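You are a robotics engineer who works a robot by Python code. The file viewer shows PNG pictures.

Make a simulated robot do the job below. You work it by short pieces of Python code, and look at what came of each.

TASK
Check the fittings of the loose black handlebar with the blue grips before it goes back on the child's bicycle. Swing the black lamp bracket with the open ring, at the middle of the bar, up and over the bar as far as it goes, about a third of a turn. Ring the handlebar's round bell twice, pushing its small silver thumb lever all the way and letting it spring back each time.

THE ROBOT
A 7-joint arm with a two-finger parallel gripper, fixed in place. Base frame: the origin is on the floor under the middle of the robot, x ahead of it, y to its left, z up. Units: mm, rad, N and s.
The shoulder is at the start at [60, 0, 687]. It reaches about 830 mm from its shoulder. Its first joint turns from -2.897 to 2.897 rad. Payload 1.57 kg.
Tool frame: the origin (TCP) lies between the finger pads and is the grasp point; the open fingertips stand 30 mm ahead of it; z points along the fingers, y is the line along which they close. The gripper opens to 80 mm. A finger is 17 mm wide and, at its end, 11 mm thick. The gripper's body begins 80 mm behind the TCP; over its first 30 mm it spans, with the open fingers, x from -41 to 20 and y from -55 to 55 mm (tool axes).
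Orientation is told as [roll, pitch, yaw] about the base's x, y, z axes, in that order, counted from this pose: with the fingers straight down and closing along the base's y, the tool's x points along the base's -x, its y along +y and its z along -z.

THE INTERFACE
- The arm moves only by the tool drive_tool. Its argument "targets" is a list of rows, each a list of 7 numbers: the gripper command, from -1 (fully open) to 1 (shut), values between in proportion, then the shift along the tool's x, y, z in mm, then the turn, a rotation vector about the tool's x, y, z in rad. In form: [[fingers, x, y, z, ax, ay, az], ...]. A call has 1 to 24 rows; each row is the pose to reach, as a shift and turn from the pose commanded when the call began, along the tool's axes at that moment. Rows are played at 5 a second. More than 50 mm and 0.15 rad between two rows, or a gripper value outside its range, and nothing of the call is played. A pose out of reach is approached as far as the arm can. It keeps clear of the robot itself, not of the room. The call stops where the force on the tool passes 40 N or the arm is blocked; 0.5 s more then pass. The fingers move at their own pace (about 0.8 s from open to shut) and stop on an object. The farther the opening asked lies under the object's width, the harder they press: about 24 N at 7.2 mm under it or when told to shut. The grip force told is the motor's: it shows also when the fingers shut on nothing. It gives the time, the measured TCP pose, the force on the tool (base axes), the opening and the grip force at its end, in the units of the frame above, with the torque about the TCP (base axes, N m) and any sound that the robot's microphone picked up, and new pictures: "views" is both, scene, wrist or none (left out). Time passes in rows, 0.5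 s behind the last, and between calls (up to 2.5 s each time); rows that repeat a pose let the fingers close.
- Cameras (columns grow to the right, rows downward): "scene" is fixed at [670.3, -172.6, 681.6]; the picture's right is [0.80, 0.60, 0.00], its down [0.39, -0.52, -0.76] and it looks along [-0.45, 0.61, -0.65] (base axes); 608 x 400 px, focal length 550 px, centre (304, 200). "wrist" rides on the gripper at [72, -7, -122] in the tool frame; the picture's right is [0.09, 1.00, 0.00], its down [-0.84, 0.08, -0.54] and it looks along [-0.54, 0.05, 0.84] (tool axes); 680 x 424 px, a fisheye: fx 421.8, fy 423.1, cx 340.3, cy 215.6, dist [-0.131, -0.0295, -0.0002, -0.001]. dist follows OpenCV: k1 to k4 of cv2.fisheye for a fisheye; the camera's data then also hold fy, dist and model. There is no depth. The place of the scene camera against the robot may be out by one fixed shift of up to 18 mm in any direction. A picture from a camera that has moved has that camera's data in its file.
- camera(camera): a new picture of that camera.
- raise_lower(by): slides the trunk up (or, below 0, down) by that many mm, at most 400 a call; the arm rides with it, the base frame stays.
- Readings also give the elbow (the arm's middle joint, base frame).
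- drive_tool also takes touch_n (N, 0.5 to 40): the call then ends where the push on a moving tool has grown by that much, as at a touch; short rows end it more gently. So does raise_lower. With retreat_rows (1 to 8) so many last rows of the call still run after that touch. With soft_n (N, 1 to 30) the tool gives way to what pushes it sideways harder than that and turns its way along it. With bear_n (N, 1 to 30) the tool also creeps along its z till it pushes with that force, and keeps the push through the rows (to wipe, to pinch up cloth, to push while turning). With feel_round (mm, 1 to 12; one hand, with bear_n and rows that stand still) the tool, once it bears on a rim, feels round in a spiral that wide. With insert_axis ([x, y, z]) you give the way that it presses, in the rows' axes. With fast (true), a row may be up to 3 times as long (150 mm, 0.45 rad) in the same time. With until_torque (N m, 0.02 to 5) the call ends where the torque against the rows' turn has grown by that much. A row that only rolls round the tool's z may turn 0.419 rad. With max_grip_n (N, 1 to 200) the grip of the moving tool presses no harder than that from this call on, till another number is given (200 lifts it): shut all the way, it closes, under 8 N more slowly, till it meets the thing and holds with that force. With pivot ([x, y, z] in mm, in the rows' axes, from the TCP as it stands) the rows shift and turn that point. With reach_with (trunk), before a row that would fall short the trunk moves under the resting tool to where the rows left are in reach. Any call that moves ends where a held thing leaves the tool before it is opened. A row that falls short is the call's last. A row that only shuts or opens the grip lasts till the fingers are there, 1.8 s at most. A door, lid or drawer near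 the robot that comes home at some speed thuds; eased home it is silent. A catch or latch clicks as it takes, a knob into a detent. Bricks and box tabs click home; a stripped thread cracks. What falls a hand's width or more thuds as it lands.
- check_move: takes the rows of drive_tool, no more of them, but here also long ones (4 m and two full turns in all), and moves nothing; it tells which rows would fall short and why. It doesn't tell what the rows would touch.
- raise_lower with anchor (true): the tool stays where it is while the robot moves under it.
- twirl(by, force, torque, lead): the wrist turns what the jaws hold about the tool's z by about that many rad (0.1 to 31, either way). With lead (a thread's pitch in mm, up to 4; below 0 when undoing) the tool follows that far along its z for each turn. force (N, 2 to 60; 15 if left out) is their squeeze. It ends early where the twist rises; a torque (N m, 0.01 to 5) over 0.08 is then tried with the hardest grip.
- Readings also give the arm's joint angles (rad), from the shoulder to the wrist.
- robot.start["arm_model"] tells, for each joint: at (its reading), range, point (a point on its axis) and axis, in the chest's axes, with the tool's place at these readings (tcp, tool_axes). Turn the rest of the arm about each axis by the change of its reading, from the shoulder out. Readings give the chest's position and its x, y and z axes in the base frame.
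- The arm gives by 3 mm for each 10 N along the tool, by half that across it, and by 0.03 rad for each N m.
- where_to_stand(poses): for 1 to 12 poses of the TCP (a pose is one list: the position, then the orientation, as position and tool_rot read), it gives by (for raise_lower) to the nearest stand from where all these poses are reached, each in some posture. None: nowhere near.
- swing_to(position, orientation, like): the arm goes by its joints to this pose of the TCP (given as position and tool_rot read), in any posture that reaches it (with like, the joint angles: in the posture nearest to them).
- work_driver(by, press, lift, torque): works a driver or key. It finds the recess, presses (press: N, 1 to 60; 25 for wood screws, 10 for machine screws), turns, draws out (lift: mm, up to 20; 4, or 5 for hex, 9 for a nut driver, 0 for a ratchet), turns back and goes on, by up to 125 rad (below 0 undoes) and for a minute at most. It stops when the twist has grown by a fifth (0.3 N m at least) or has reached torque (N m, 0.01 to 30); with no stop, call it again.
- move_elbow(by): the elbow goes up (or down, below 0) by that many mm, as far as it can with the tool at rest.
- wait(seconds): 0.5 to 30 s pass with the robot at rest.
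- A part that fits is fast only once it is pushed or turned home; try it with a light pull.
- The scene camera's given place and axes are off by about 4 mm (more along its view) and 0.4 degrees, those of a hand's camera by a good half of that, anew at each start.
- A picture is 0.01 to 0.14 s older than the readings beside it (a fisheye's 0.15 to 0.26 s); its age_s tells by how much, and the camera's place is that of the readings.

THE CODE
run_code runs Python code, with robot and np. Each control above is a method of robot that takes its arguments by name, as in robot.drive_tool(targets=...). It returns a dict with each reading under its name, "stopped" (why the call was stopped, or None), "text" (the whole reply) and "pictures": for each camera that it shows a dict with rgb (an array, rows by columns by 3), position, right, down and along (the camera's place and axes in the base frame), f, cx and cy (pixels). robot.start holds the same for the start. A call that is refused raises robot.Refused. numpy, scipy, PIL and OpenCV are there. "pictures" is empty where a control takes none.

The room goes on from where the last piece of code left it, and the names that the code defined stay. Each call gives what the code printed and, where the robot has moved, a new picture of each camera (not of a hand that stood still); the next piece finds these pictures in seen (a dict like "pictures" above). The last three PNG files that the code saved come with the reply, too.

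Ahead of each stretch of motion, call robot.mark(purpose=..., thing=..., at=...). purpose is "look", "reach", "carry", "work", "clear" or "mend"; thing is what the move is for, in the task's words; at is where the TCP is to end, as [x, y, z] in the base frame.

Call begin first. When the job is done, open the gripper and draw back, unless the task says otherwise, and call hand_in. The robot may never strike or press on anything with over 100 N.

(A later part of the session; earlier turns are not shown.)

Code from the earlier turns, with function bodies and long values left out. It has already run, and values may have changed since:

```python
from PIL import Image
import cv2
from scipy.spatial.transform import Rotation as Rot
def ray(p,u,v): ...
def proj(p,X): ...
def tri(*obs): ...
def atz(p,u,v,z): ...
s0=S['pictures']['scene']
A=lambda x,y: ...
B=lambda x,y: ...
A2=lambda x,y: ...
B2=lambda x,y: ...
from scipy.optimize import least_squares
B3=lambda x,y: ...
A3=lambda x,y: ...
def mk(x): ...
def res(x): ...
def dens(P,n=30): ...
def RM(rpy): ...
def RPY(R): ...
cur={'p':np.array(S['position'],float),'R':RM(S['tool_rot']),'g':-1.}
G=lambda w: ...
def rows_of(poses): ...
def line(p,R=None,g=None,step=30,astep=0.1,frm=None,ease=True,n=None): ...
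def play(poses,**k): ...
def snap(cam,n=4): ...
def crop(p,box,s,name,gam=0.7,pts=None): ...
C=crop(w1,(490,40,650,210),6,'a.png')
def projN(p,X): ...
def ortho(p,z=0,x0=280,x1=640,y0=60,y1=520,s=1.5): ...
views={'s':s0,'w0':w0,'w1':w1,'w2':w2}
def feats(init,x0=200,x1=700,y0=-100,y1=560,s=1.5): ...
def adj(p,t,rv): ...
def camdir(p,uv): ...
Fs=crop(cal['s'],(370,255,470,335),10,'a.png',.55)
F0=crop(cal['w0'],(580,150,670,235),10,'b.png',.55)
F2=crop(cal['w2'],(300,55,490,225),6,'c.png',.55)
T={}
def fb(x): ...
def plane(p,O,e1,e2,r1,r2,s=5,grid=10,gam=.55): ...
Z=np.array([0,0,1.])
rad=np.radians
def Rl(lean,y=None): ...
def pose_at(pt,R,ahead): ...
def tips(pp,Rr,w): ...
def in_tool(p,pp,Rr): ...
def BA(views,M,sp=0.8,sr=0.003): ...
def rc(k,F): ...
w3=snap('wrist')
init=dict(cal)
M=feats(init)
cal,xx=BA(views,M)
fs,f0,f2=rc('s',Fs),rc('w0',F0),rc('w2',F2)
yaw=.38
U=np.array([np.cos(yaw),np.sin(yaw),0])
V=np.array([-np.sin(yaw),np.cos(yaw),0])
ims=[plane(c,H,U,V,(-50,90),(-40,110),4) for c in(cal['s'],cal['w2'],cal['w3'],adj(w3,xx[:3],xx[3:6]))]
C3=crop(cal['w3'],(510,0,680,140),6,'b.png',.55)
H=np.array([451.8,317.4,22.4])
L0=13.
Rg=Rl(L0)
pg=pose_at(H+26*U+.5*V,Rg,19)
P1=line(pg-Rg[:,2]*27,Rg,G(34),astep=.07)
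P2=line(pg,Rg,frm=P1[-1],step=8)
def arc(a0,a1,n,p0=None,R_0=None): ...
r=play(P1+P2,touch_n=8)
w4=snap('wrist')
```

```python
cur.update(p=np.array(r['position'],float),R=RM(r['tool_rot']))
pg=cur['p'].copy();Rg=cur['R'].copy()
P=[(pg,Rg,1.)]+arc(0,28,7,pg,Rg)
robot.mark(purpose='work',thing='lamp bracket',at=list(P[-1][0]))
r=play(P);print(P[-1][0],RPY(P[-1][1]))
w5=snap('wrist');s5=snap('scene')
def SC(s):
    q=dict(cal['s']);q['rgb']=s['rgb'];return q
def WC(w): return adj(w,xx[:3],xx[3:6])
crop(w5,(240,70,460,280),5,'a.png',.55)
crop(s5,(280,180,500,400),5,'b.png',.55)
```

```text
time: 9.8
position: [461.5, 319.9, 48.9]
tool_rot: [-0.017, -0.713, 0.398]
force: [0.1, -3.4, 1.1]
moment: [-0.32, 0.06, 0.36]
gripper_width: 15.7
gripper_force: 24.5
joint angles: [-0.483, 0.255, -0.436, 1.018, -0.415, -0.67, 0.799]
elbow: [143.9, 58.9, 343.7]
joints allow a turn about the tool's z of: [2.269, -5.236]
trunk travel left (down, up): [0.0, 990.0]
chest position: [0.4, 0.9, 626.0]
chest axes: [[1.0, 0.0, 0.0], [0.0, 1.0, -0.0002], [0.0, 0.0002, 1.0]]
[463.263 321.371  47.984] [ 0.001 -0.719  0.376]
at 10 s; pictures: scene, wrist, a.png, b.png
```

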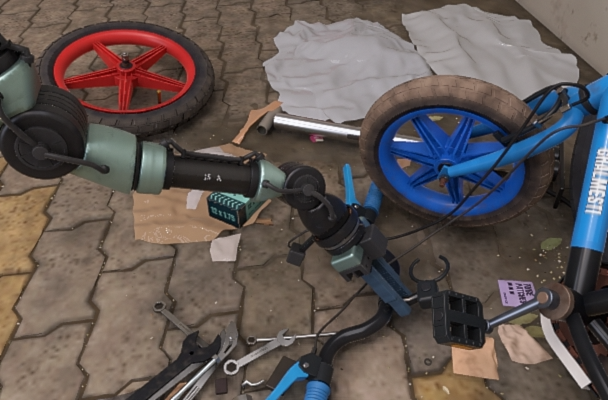

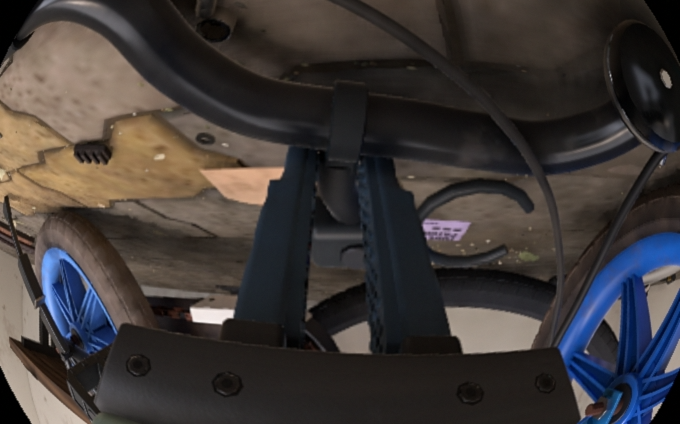

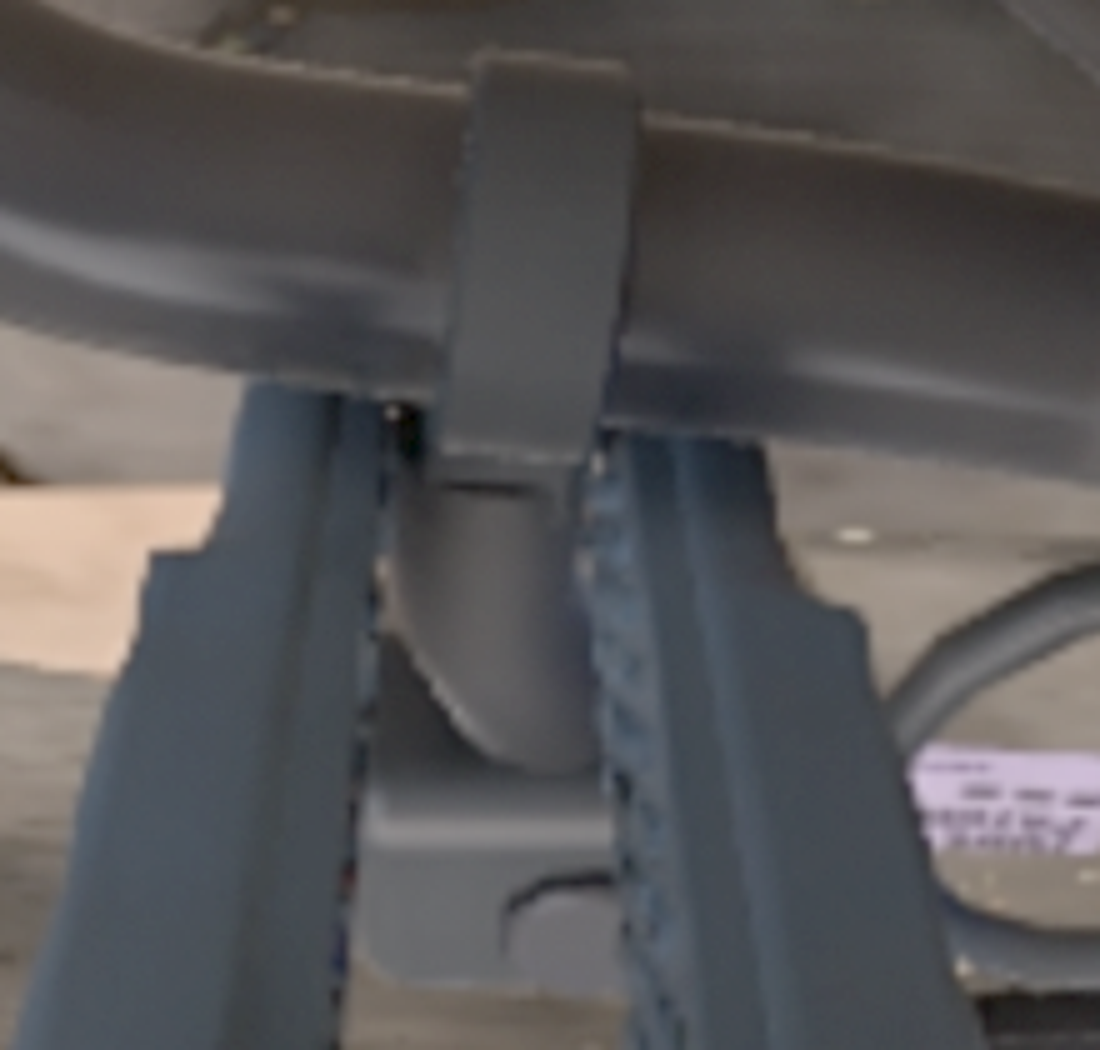

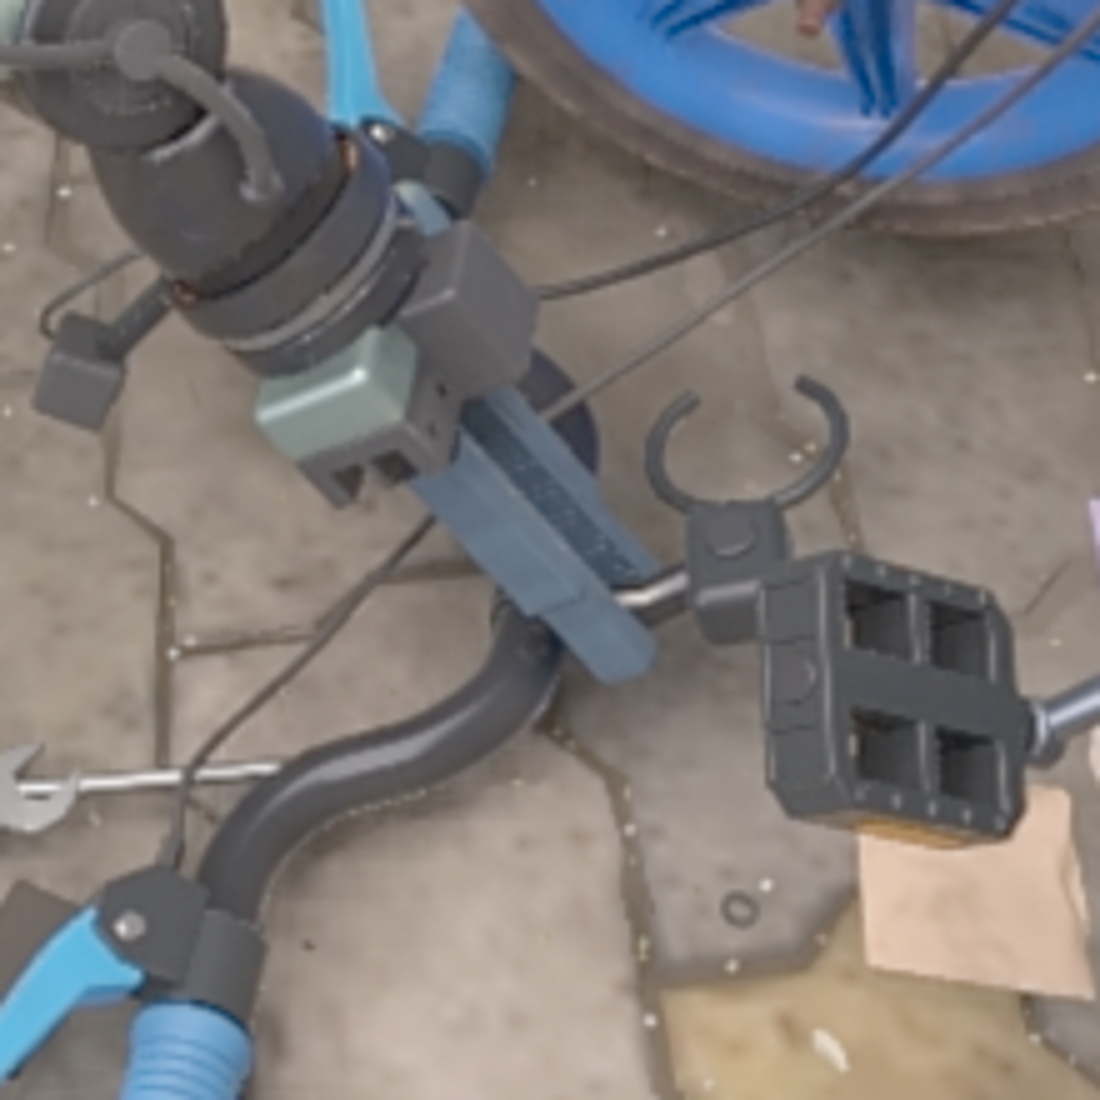

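```python
def shift(a,b,box):
    ga=cv2.cvtColor(a['rgb'],cv2.COLOR_RGB2GRAY).astype(np.float32);gb=cv2.cvtColor(b['rgb'],cv2.COLOR_RGB2GRAY).astype(np.float32)
    x0,y0,x1,y1=box;up=lambda g:cv2.resize(g,None,fx=5,fy=5,interpolation=cv2.INTER_CUBIC)
    cc=cv2.matchTemplate(up(gb[y0-8:y1+8,x0-8:x1+8]),up(ga[y0:y1,x0:x1]),cv2.TM_CCOEFF_NORMED);_,mx,_,l=cv2.minMaxLoc(cc);return (np.array(l)/5-8,round(mx,2))
print('near lever',shift(s0,s5,(295,355,335,390)),'far lever',shift(s0,s5,(340,158,380,200)))
P=arc(28,50,6,pg,Rg)
print(P[-1][0]+P[-1][1]@[72,-7,-122],robot.check_move(targets=rows_of(P))['text'])
robot.mark(purpose='work',thing='lamp bracket',at=list(P[-1][0]))
r=play(P);print(P[-1][0],RPY(P[-1][1]))
w6=snap('wrist');s6=snap('scene')
print('near lever',shift(s0,s6,(295,355,335,390)),'far lever',shift(s0,s6,(340,158,380,200)))
F6=crop(SC(s6),(260,180,480,400),5,'b.png',.55)
```

```text
near lever (array([-2.2,  0. ]), 0.95) far lever (array([0.2, 0.2]), 0.94)
[324.69  258.933  41.443] every row is in reach
time: 11.3
position: [454.8, 317.4, 52.8]
tool_rot: [-0.027, -1.096, 0.406]
force: [1.9, -3.2, 0.6]
moment: [-0.49, -0.07, 0.2]
gripper_width: 15.4
gripper_force: 23.8
joint angles: [-0.532, 0.175, -0.447, 0.873, -1.48, -0.483, 1.826]
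elbow: [118.7, 49.8, 336.8]
joints allow a turn about the tool's z of: [1.047, -4.887]
trunk travel left (down, up): [0.0, 990.0]
chest position: [0.3, 0.8, 626.0]
chest axes: [[1.0, 0.0, 0.0002], [0.0, 1.0, -0.0001], [-0.0002, 0.0001, 1.0]]
[453.543 317.489  50.661] [ 0.004 -1.103  0.374]
near lever (array([-2.8, -0.2]), 0.92) far lever (array([0.2, 0.2]), 0.94)
at 11 s; pictures: scene, wrist, b.png
```

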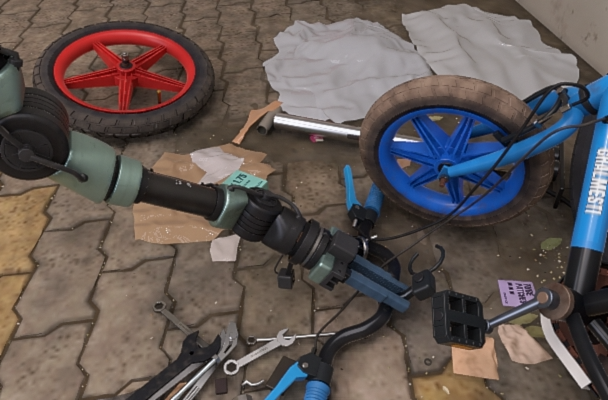

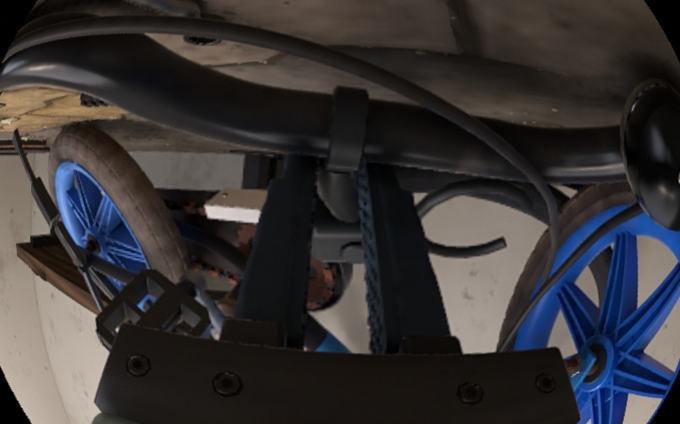

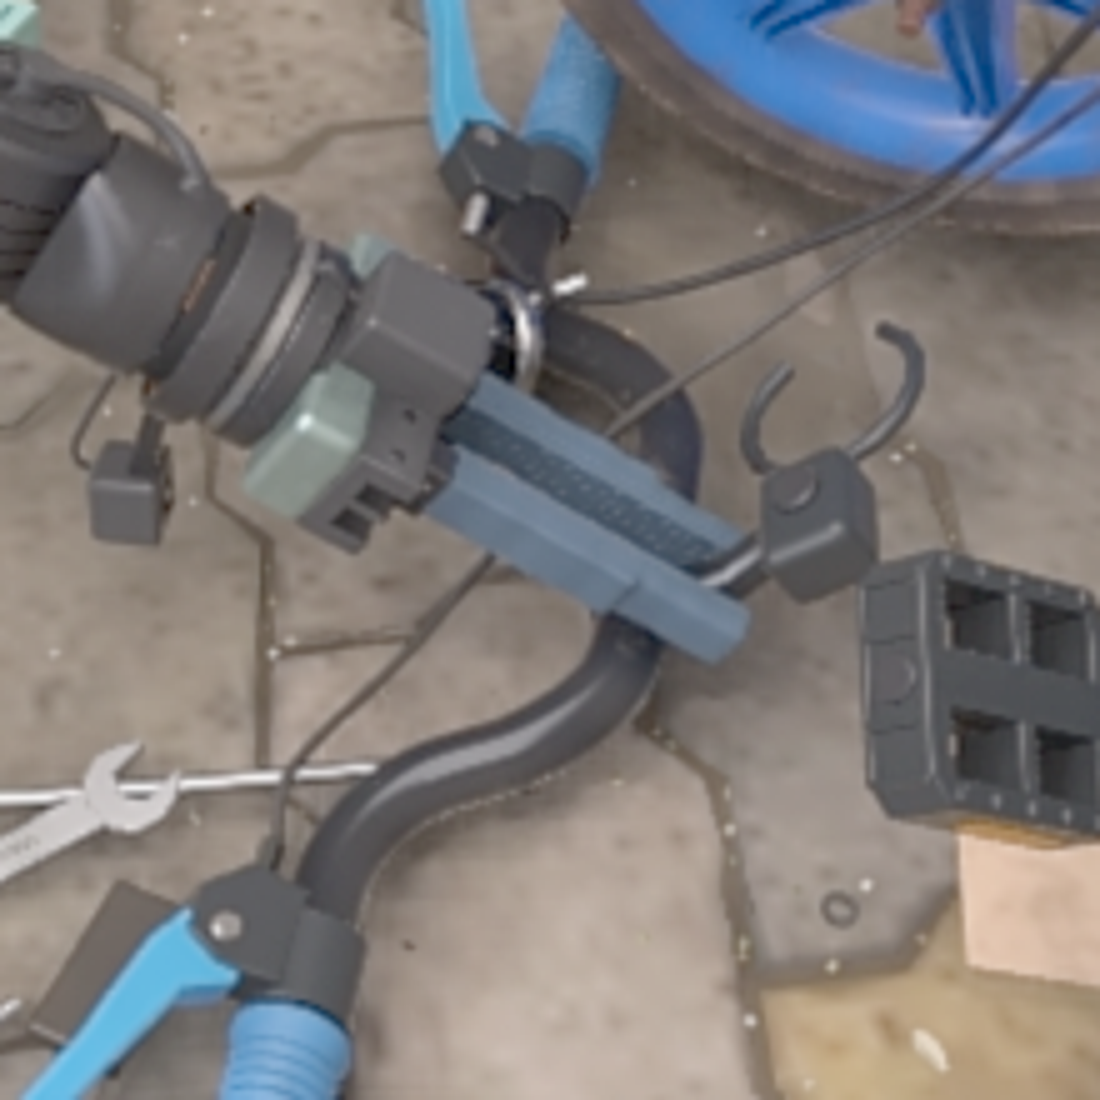

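```python
def BP(th,r_,t,v,Hh=None):
    a=rad(th);return (H if Hh is None else Hh)+U*(r_*np.cos(a)-t*np.sin(a))+Z*(r_*np.sin(a)+t*np.cos(a))+V*v
def loc(X):d=np.array(X)-H;return np.array([d@U,d@Z,d@V]).round(1)
kp={k:loc(T[k][0]) for k in('tip1','tip2','disc','blockcorner')};print(kp)
box=[(r_,t,v) for r_ in(47,73) for t in(-13,13) for v in(-8,29)]
crop(SC(s6),(380,230,470,320),10,'a.png',.55,pts=[BP(50,*b) for b in box]+[BP(50,*b) for b in kp.values()])
from scipy.interpolate import CubicSpline,PchipInterpolator
pc=np.array(r['position']);Rc=RM(r['tool_rot']);print('tip now',loc(cur['p']+30*cur['R'][:,2]))
def tip_pose(u,z,v,l,g):
    R=Rl(l);return (H+u*U+z*Z+v*V-30*R[:,2],R,g)
t0=loc(cur['p']+30*cur['R'][:,2])
K=np.array([[t0[0],t0[1],t0[2],63.2],[10,25,0,58],[-2,42,1,49],[3,66,4,38],[28,83,7,27],[60,78,8,18],[74,58,8,16],[75,40,8,16]])
cs=PchipInterpolator(range(len(K)),K)
Pgo=[(cur['p'],cur['R'],G(32))]+[tip_pose(*cs(t),float(np.interp(t,[0,2,5],[G(32),G(32),1]))) for t in np.linspace(0,7,15)[1:]]
print(robot.check_move(targets=rows_of(Pgo))['text'])
```

```text
{'tip1': array([37.3, -3.7, 89.2]), 'tip2': array([69.6, -3. , 91.8]), 'disc': array([58.6, 14.8, 13.1]), 'blockcorner': array([51.6,  9. , -6.1])}
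tip now [28.4 14.7 -0.6]
every row is in reach
at 11 s; pictures: scene, wrist, a.png
```

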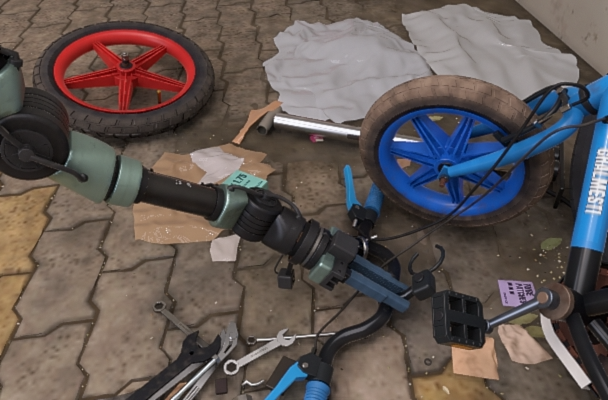

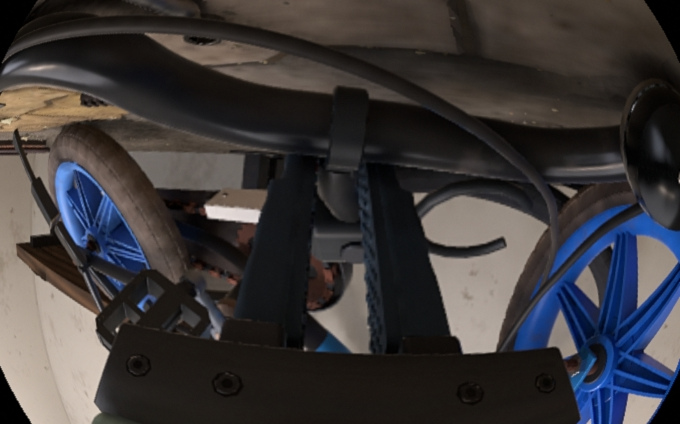

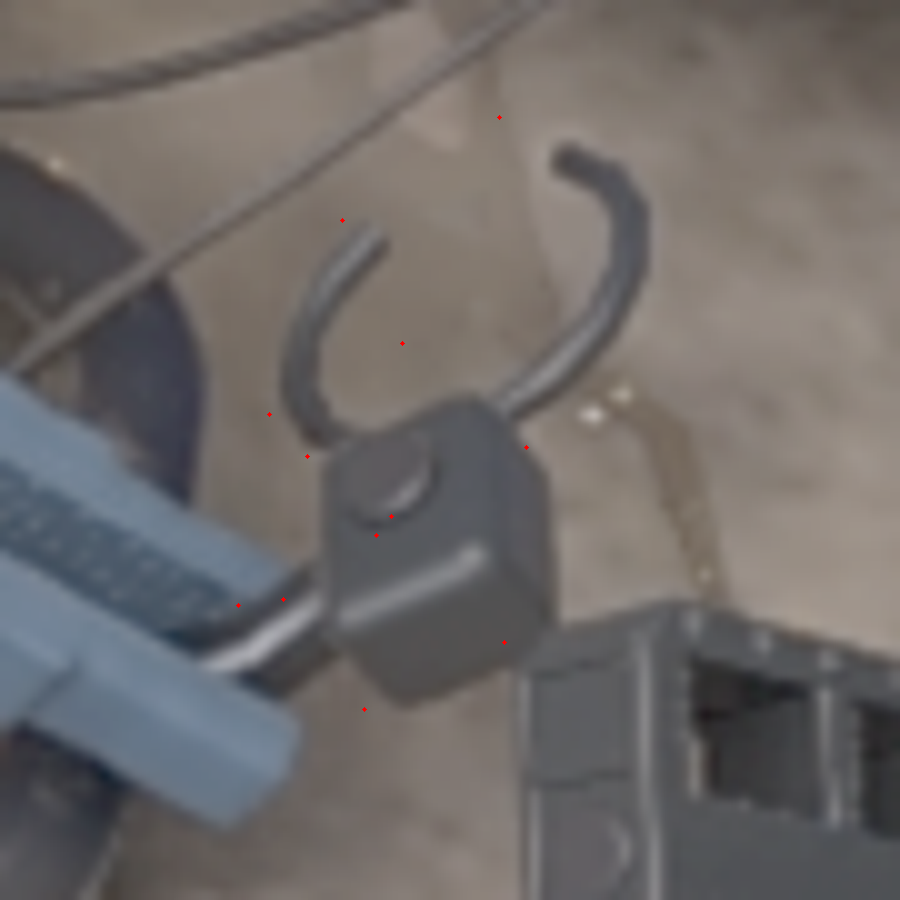

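```python
G6=lambda x,y:(SC(s6),380+x/10-.5,230+y/10-.5)
def fit(obs,th0):
    def f(x):
        Hh=H+x[1]*U+x[2]*Z+x[3]*V;Q=Rot.from_rotvec(Z*x[4]).as_matrix();rr=[x[1]/8,x[2]/2,x[3]/4,x[4]/.02]
        for k,(p,u,v) in obs:rr+=list(proj(p,Hh+Q@(BP(x[0],*kp[k])-H))-[u,v])
        return rr
    o=least_squares(f,[th0,0,0,0,0]);print('angle,du,dz,dv,dyaw',o.x,'res',o.fun[4:].round(1));return o.x
x6=fit([('tip1',G6(380,232)),('tip2',G6(560,155)),('disc',G6(380,472)),('blockcorner',G6(345,622)),('tip2',(WC(w6),505,241))],45)
K=np.array([[t0[0],t0[1],t0[2],63.2],[14,24,0,59],[6,41,1,51],[13,62,4,41],[38,76,7,31],[68,68,8,24],[83,46,8,22],[86,22,8,22]])
for l in(18,19,20,21,22,23,24):
    K[-2:,3]=l;K[-3,3]=l+2
    cs=PchipInterpolator(range(len(K)),K)
    Pgo=[(cur['p'],cur['R'],G(32))]+[tip_pose(*cs(t),float(np.interp(t,[0,2,5],[G(32),G(32),1]))) for t in np.linspace(0,7,15)[1:]]
    print(l,robot.check_move(targets=rows_of(Pgo))['text'])
```

```text
angle,du,dz,dv,dyaw [41.107  2.122  3.077 -1.134 -0.015] res [ 0.7  1.   0.6  0.6 -0.2  1.5 -0.2  0.5  1.1  0.6]
18 would fall short: row 14, 15 (row 14: the arm is stretched; short by 6.0 mm and 0.0 rad; no clear posture reaches the last pose from here; with reach_with the robot looks for a place from which the rows are in reach)
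19 would fall short: row 15 (row 15: the arm is stretched; short by 14.0 mm and 0.0 rad; no clear posture reaches the last pose from here; with reach_with the robot looks for a place from which the rows are in reach)
20 would fall short: row 15 (row 15: the arm is stretched; short by 11.0 mm and 0.0 rad; no clear posture reaches the last pose from here; with reach_with the robot looks for a place from which the rows are in reach)
21 would fall short: row 15 (row 15: the arm is stretched; short by 7.0 mm and 0.0 rad; no clear posture reaches the last pose from here; with reach_with the robot looks for a place from which the rows are in reach)
22 every row is in reach
23 every row is in reach
24 every row is in reach
at 11 s; pictures: scene, wrist
```

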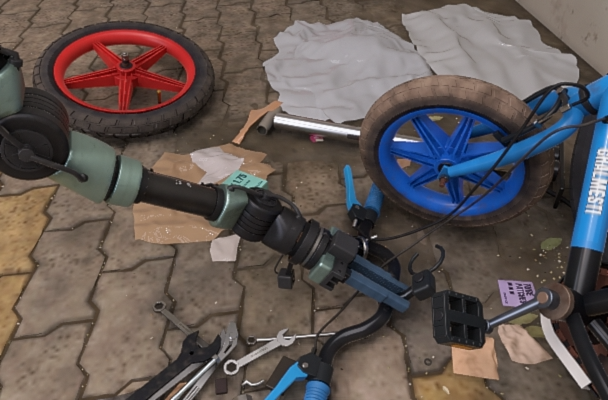

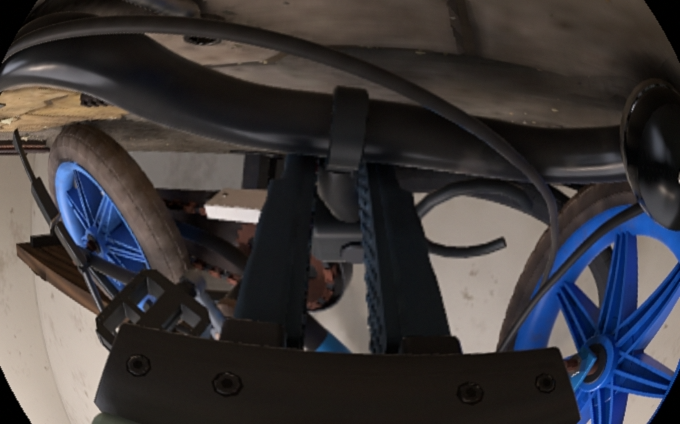

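```python
def atu(p,u,v,uu):
    o,d=ray(p,u,v);return o+d*(uu-(o-H)@U)/(d@U)
for w,c in((w4,(346,115)),(w5,(347.5,122)),(w6,(347.5,127.5))):
    print([loc(atu(WC(w),*c,uu)) for uu in(-3,0,3)])
crop(w6,(0,0,680,280),2,'a.png',.5)
crop(w5,(0,0,680,280),2,'b.png',.5)
def side(a,b,box,s,name,gam=.55):
    ims=[np.array(Image.fromarray((255*(p['rgb']/255.)**gam).astype(np.uint8)).crop(box).resize(((box[2]-box[0])*s,(box[3]-box[1])*s),Image.BICUBIC)) for p in(a,b)]
    g=[cv2.cvtColor(i,cv2.COLOR_RGB2GRAY) for i in ims]
    Image.fromarray(np.hstack(ims+[np.dstack([g[0],g[1],g[1]])])).save(name)
side(s0,s6,(270,150,410,400),4,'c.png')
cs_,c0,c1=cal['s'],cal['w0'],cal['w1']
print('near screw',loc(tri((cs_,)+A(111,860)[1:],(c0,)+B(228,364)[1:],(c1,233,46))[0]))
print('far screw',loc(tri((cs_,)+A(306,222)[1:],(c1,)+C(818,380)[1:],(cal['w3'],)+C3(955,478)[1:])[0]))
print('near lever tip',loc(tri((c0,)+B3(152,357)[1:],(c1,112,19))[0]),'near grip end',loc(tri((c0,)+B3(105,498)[1:],(c1,111,81))[0]))
print('bell screw',loc(tri((cs_,)+A(268,388)[1:],(c1,)+C(316,238)[1:],(cal['w3'],)+C3(304,65)[1:])[0]))
```

```text
[array([-3. ,  4.7, -1.8]), array([ 0. , -0.1, -1.6]), array([ 3. , -5. , -1.3])]
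[array([-3. ,  6. ,  0.4]), array([0. , 4.3, 0.6]), array([3. , 2.6, 0.8])]
[array([-3. ,  7.1, -1.4]), array([ 0. ,  6.8, -1.2]), array([ 3. ,  6.4, -1. ])]
near screw [ -84.4   17.5 -141.3]
far screw [-81.7  18.7 182.9]
near lever tip [-122.3   29.3 -236.5] near grip end [ -64.6   -2.1 -257.8]
bell screw [-78.5  16.9  81.9]
at 11 s; pictures: a.png, b.png, c.png
```

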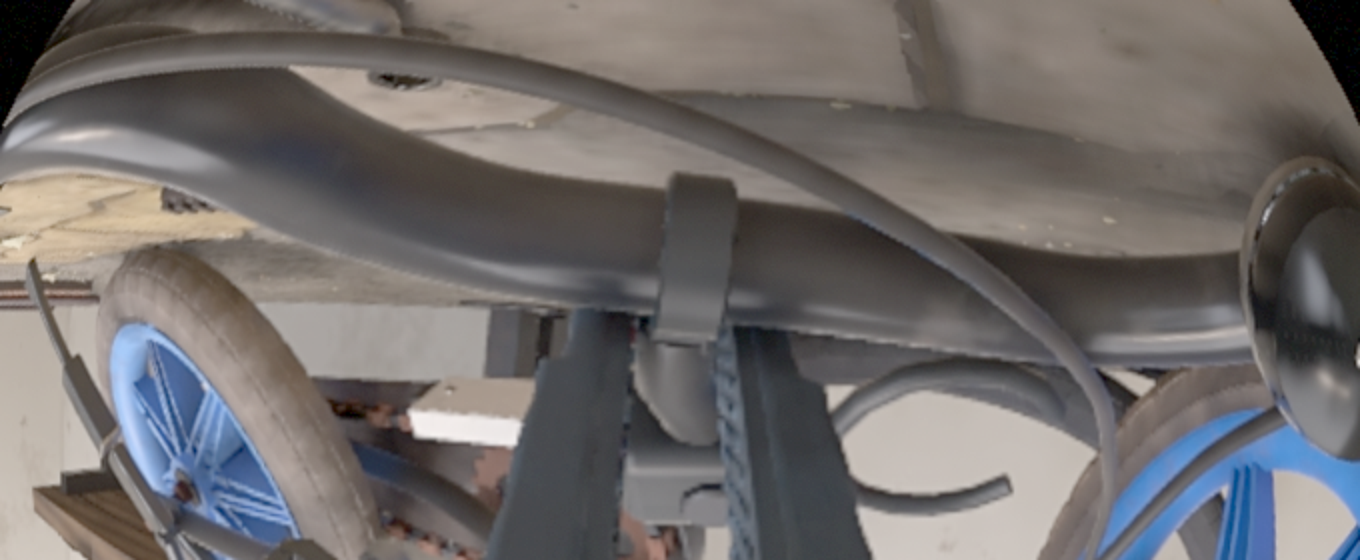

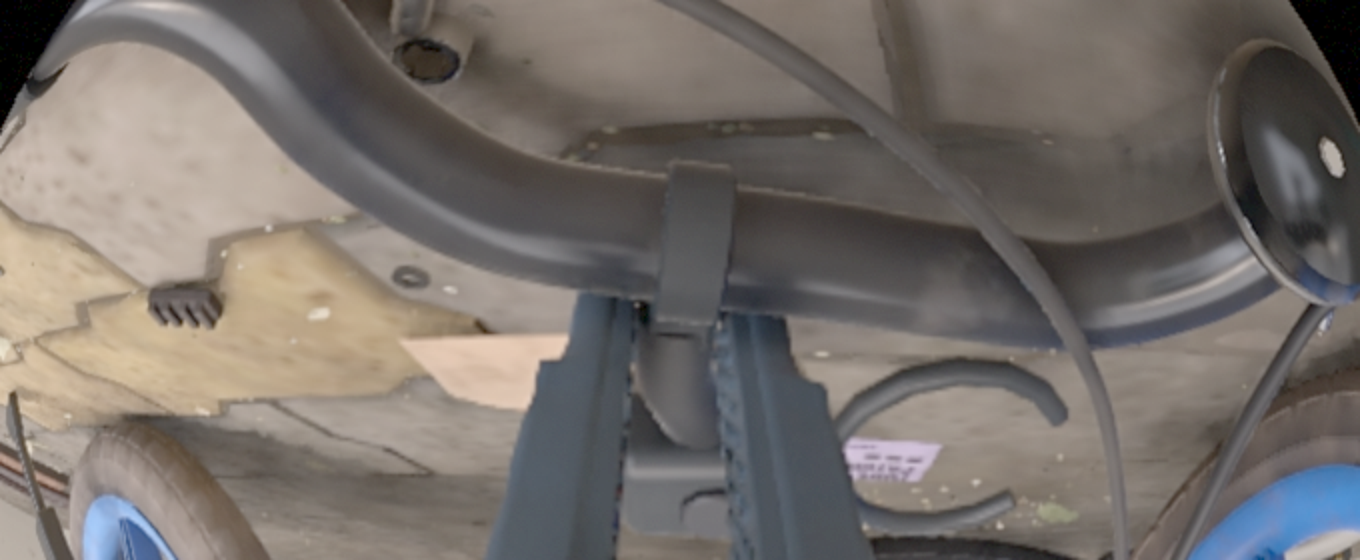

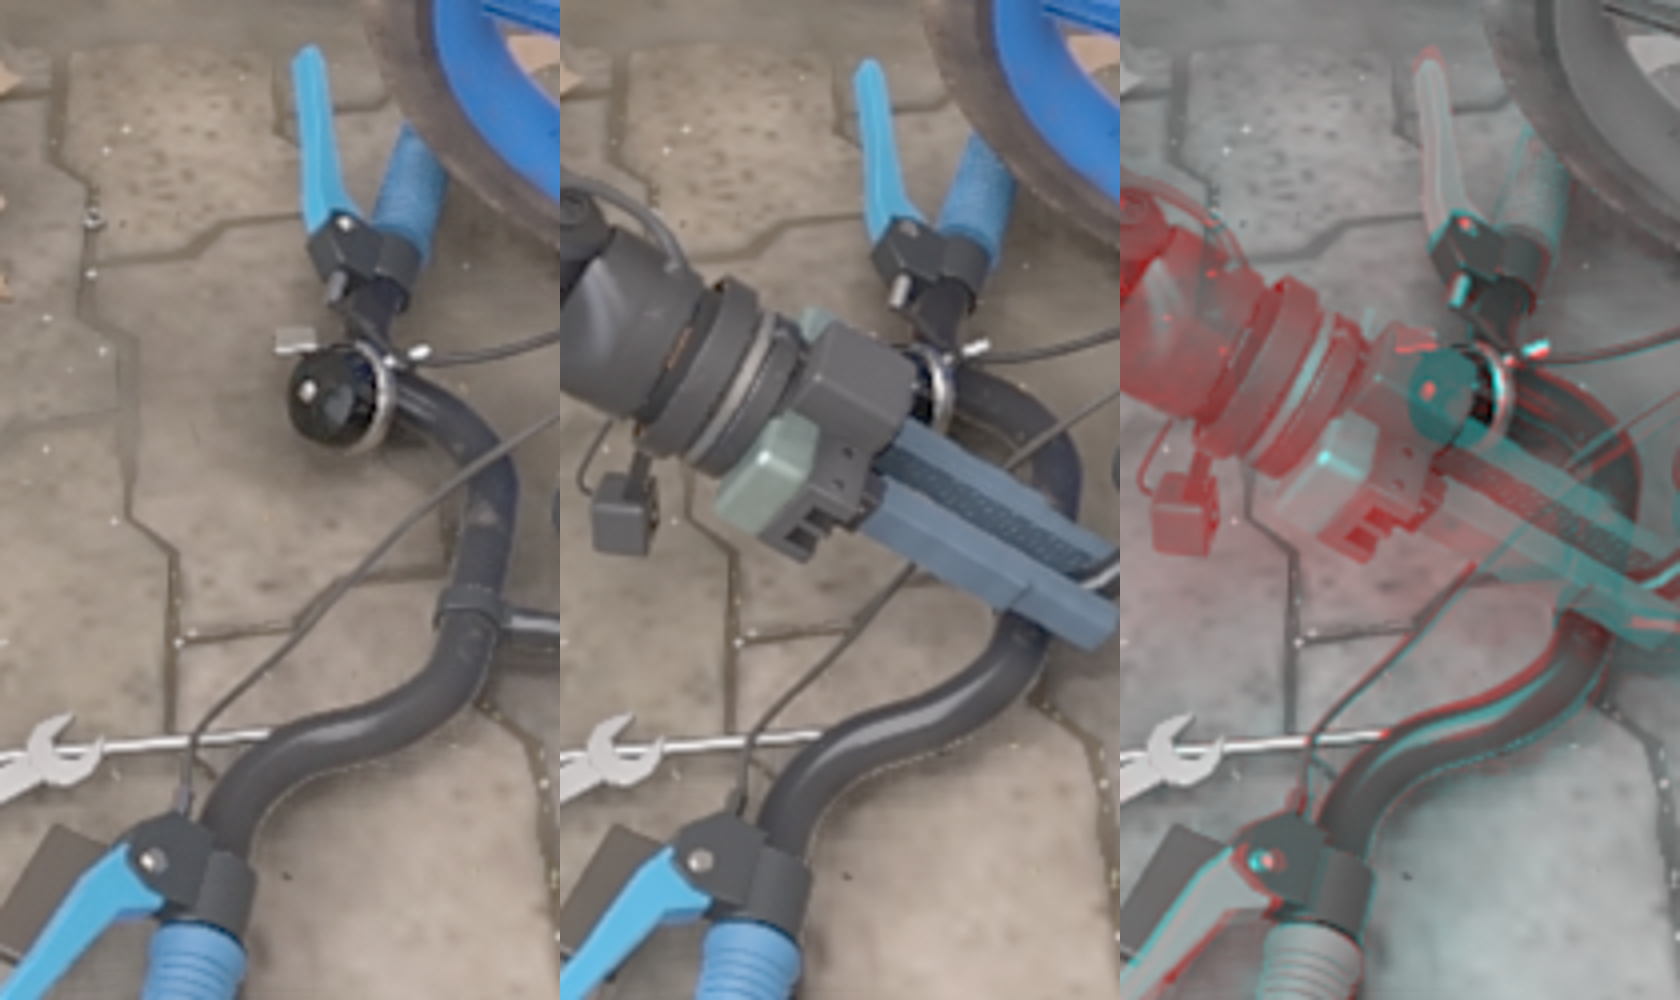

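```python
c4=WC(w4)
ims=[plane(c,H+Z*dz,U,V,(30,90),(-20,60),6) for dz in(10,0,-3) for c in(cal['w2'],cal['w3'],c4)]
Image.fromarray(np.vstack([np.hstack(ims[i:i+3]) for i in(0,3,6)])).save('a.png')
crop(SC(s6),(380,230,470,320),10,'b.png',.55,pts=[H+x6[1]*U+x6[2]*Z+x6[3]*V+Rot.from_rotvec(Z*x6[4]).apply(BP(x6[0],*b)-H) for b in box])
```

```text
at 11 s; pictures: a.png, b.png
```

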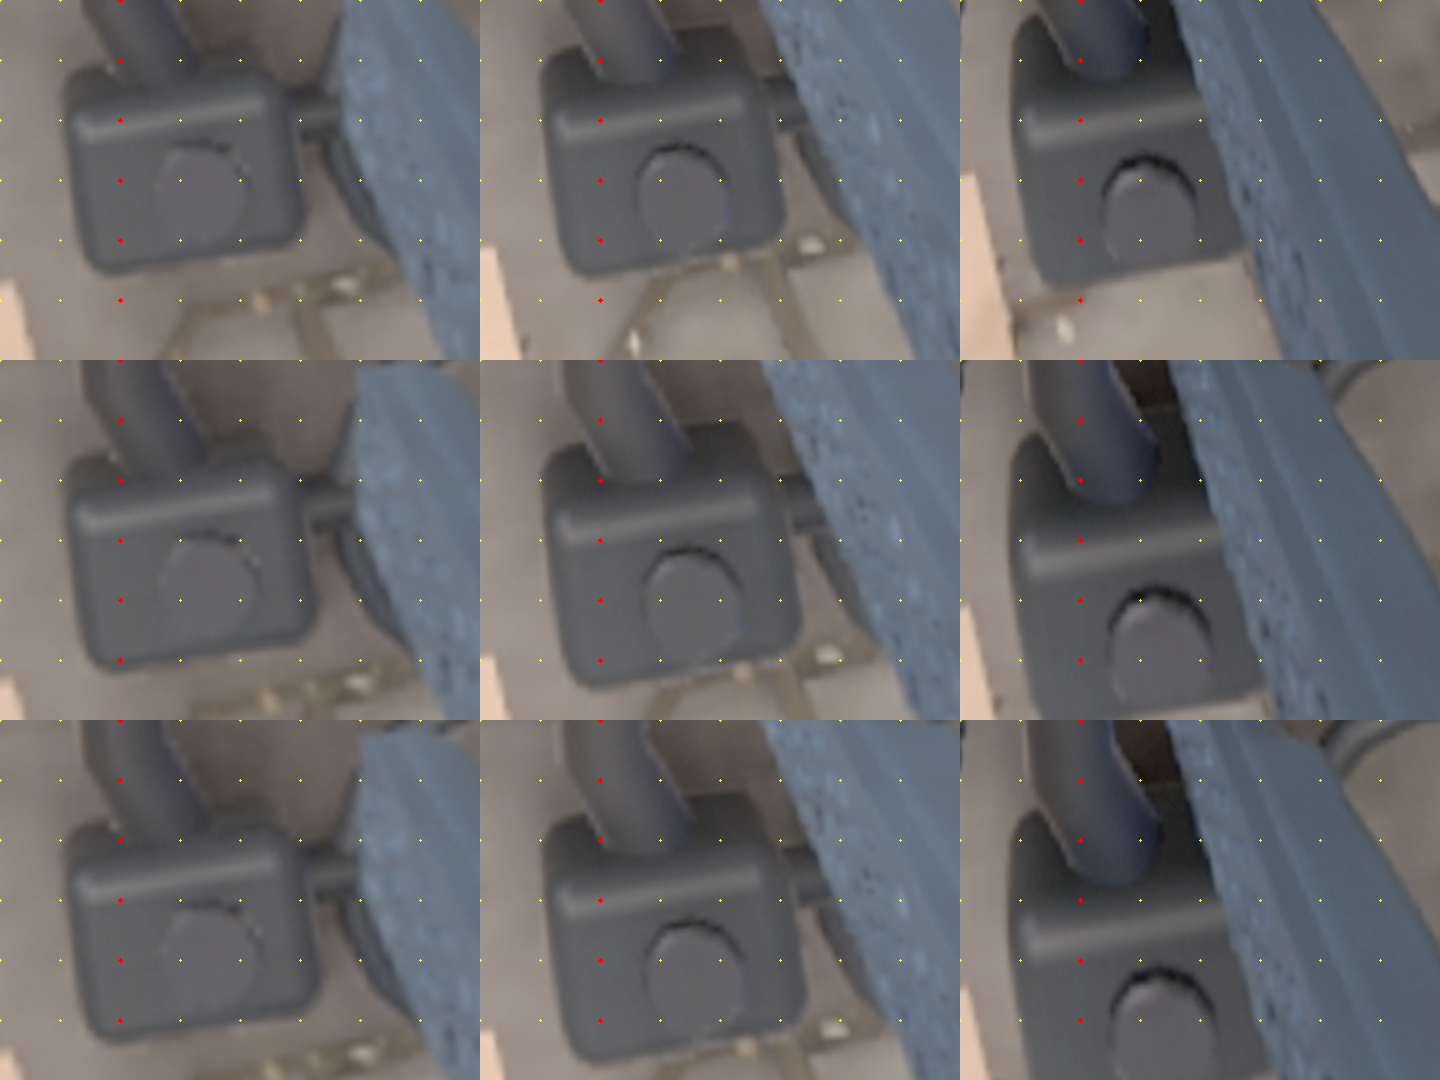

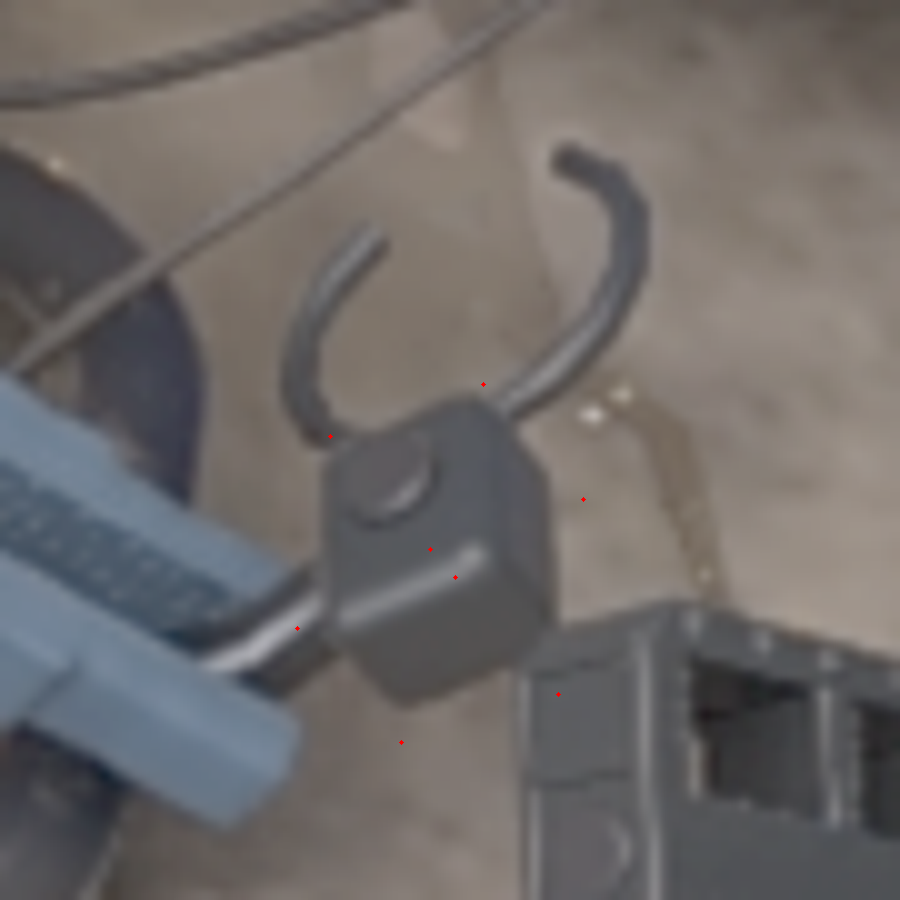

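```python
def Qv(th):return Rot.from_rotvec(-V*rad(th)).as_matrix()
SK=rad(7.5)
def Rb(th,rel,sk=SK): # tool orientation for bracket angle th, tool axis rel degrees above the bracket's line
    return Qv(th)@Rl(rel-90,yaw+sk)
def bpose(th,r_,t,v,rel,g,sk=SK,Hh=None):
    R=Rb(th,rel,sk);return (BP(th,r_,t,v,Hh)-30*R[:,2],R,g)
pl=cur['p']-Z*7
th=37;tl=loc(pl+30*cur['R'][:,2]);r0=tl[0]*np.cos(rad(th))+tl[1]*np.sin(rad(th));tt0=-tl[0]*np.sin(rad(th))+tl[1]*np.cos(rad(th));print(r0,tt0)
K=np.array([[r0,tt0,tl[2],153.2-th,0],[26,8,1,108,.2*SK],[36,25,6,94,.5*SK],[56,27,10,79,.85*SK],[70,17,12,69,SK]])
cs=PchipInterpolator(range(len(K)),K)
P=[((cur['p']+pl)/2,cur['R'],1.),(pl,cur['R'],1.),(pl,cur['R'],G(30))]
for t in np.linspace(0,4,11)[1:]:
    k=cs(t);P.append(bpose(th,*k[:4],float(np.interp(t,[0,1,2.5],[G(30),G(32),G(46)])),k[4]))
c=robot.check_move(targets=rows_of(P+[bpose(th,65,1,11.5,69,0)]))['text'];print(c)
if c.startswith('every'):
    robot.mark(purpose='reach',thing='lamp bracket',at=list(P[-1][0]))
    r=play(P);print(P[-1][0],RPY(P[-1][1]))
    w7=snap('wrist');s7=snap('scene')
    print('near lever',shift(s0,s7,(295,355,335,390)))
    G7=crop(SC(s7),(380,240,470,330),10,'a.png',.55)
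    W7=crop(WC(w7),(230,0,530,220),4,'b.png',.55)
```

```text
27.315224163613887 -10.942053230154013
every row is in reach
time: 14.5
position: [480.0, 344.7, 107.3]
tool_rot: [-0.081, -0.267, 0.51]
force: [-0.6, -0.4, -1.4]
moment: [0.01, -0.01, -0.01]
gripper_width: 45.2
gripper_force: 0.1
joint angles: [-0.581, 0.625, -0.358, 0.819, 0.033, -1.192, 0.391]
elbow: [220.9, 116.9, 399.1]
joints allow a turn about the tool's z of: [2.793, -3.665]
trunk travel left (down, up): [0.0, 990.0]
chest position: [0.4, 0.8, 626.0]
chest axes: [[1.0, 0.0, 0.0], [0.0, 1.0, 0.0], [0.0, 0.0, 1.0]]
[481.496 343.694 106.886] [-0.082 -0.274  0.507]
near lever (array([ 0.6, -0.2]), 0.99)
at 15 s; pictures: scene, wrist, a.png, b.png
```

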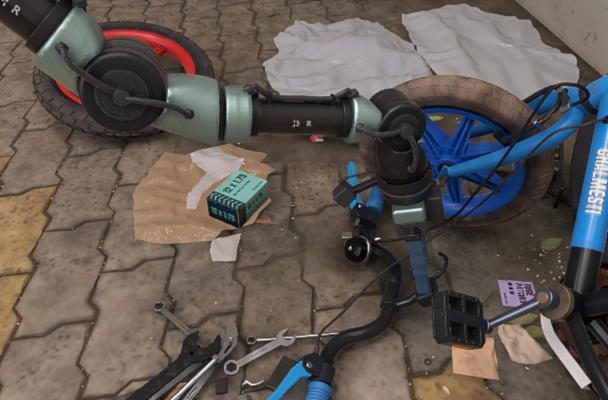

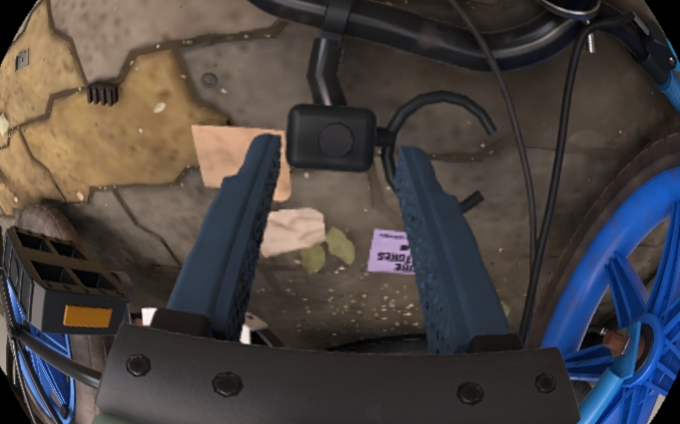

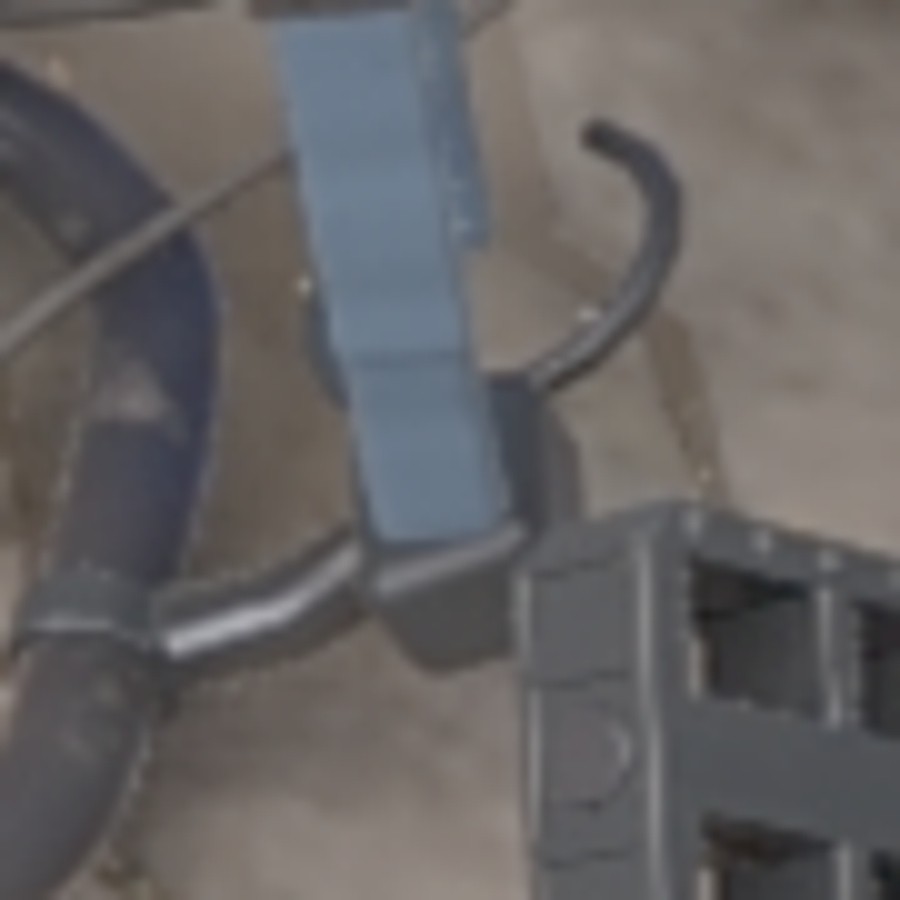

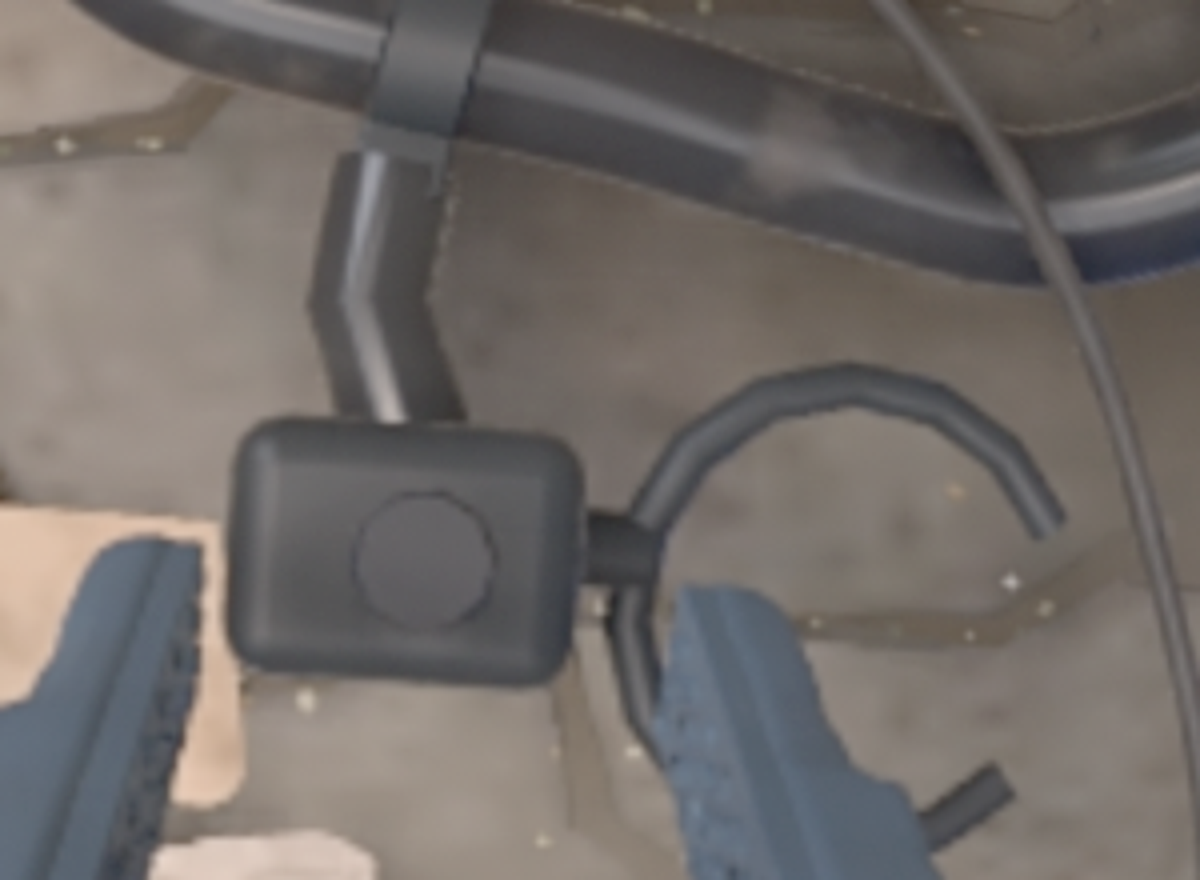

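```python
kp['collar']=np.array([0,0,.5])
x7=fit([('tip2',G7(592,132)),('blockcorner',G7(385,585)),('collar',G7(90,635)),('tip1',W7(1053,531)),('tip2',W7(1004,778)),('disc',W7(425,561)),('collar',W7(430,45))],37)
H7=H+x7[1]*U+x7[2]*Z+x7[3]*V;th=x7[0]
er=U*np.cos(rad(th))+Z*np.sin(rad(th));et=-U*np.sin(rad(th))+Z*np.cos(rad(th))
pc=np.array(r['position']);Rc=RM(r['tool_rot'])
bl=lambda X:np.array([(X-H7)@er,(X-H7)@et,(X-H7)@V]).round(1)
print('tip',bl(pc+30*Rc[:,2]))
print(bl(tri(G7(592,132),W7(1004,778))[0]),tri(G7(592,132),W7(1004,778))[1])
ims=[plane(WC(w7),H7+et*dz,er,V,(30,90),(-20,60),6) for dz in(9,0,-3)]
Image.fromarray(np.hstack(ims)).save('a.png')
crop(SC(s7),(380,240,470,330),10,'b.png',.55,pts=[pc+Rc@[x,-22.6-t,30] for x in(-8.5,8.5) for t in(0,11)])
Image.fromarray(plane(SC(s7),H7-6*V,-et,er,(-30,20),(0,90),8)).save('c.png')
```

```text
angle,du,dz,dv,dyaw [29.791  2.372  1.145 -3.25  -0.006] res [ 0.5  0.7  0.2  0.5 -0.3  1.   0.6  0.1  0.7  0.2 -0.8 -0.2  0.4  0.1]
tip [63.8 26.7 16.8]
[70.  -1.1 90.4] [0.4, 0.4]
at 15 s; pictures: a.png, b.png, c.png
```

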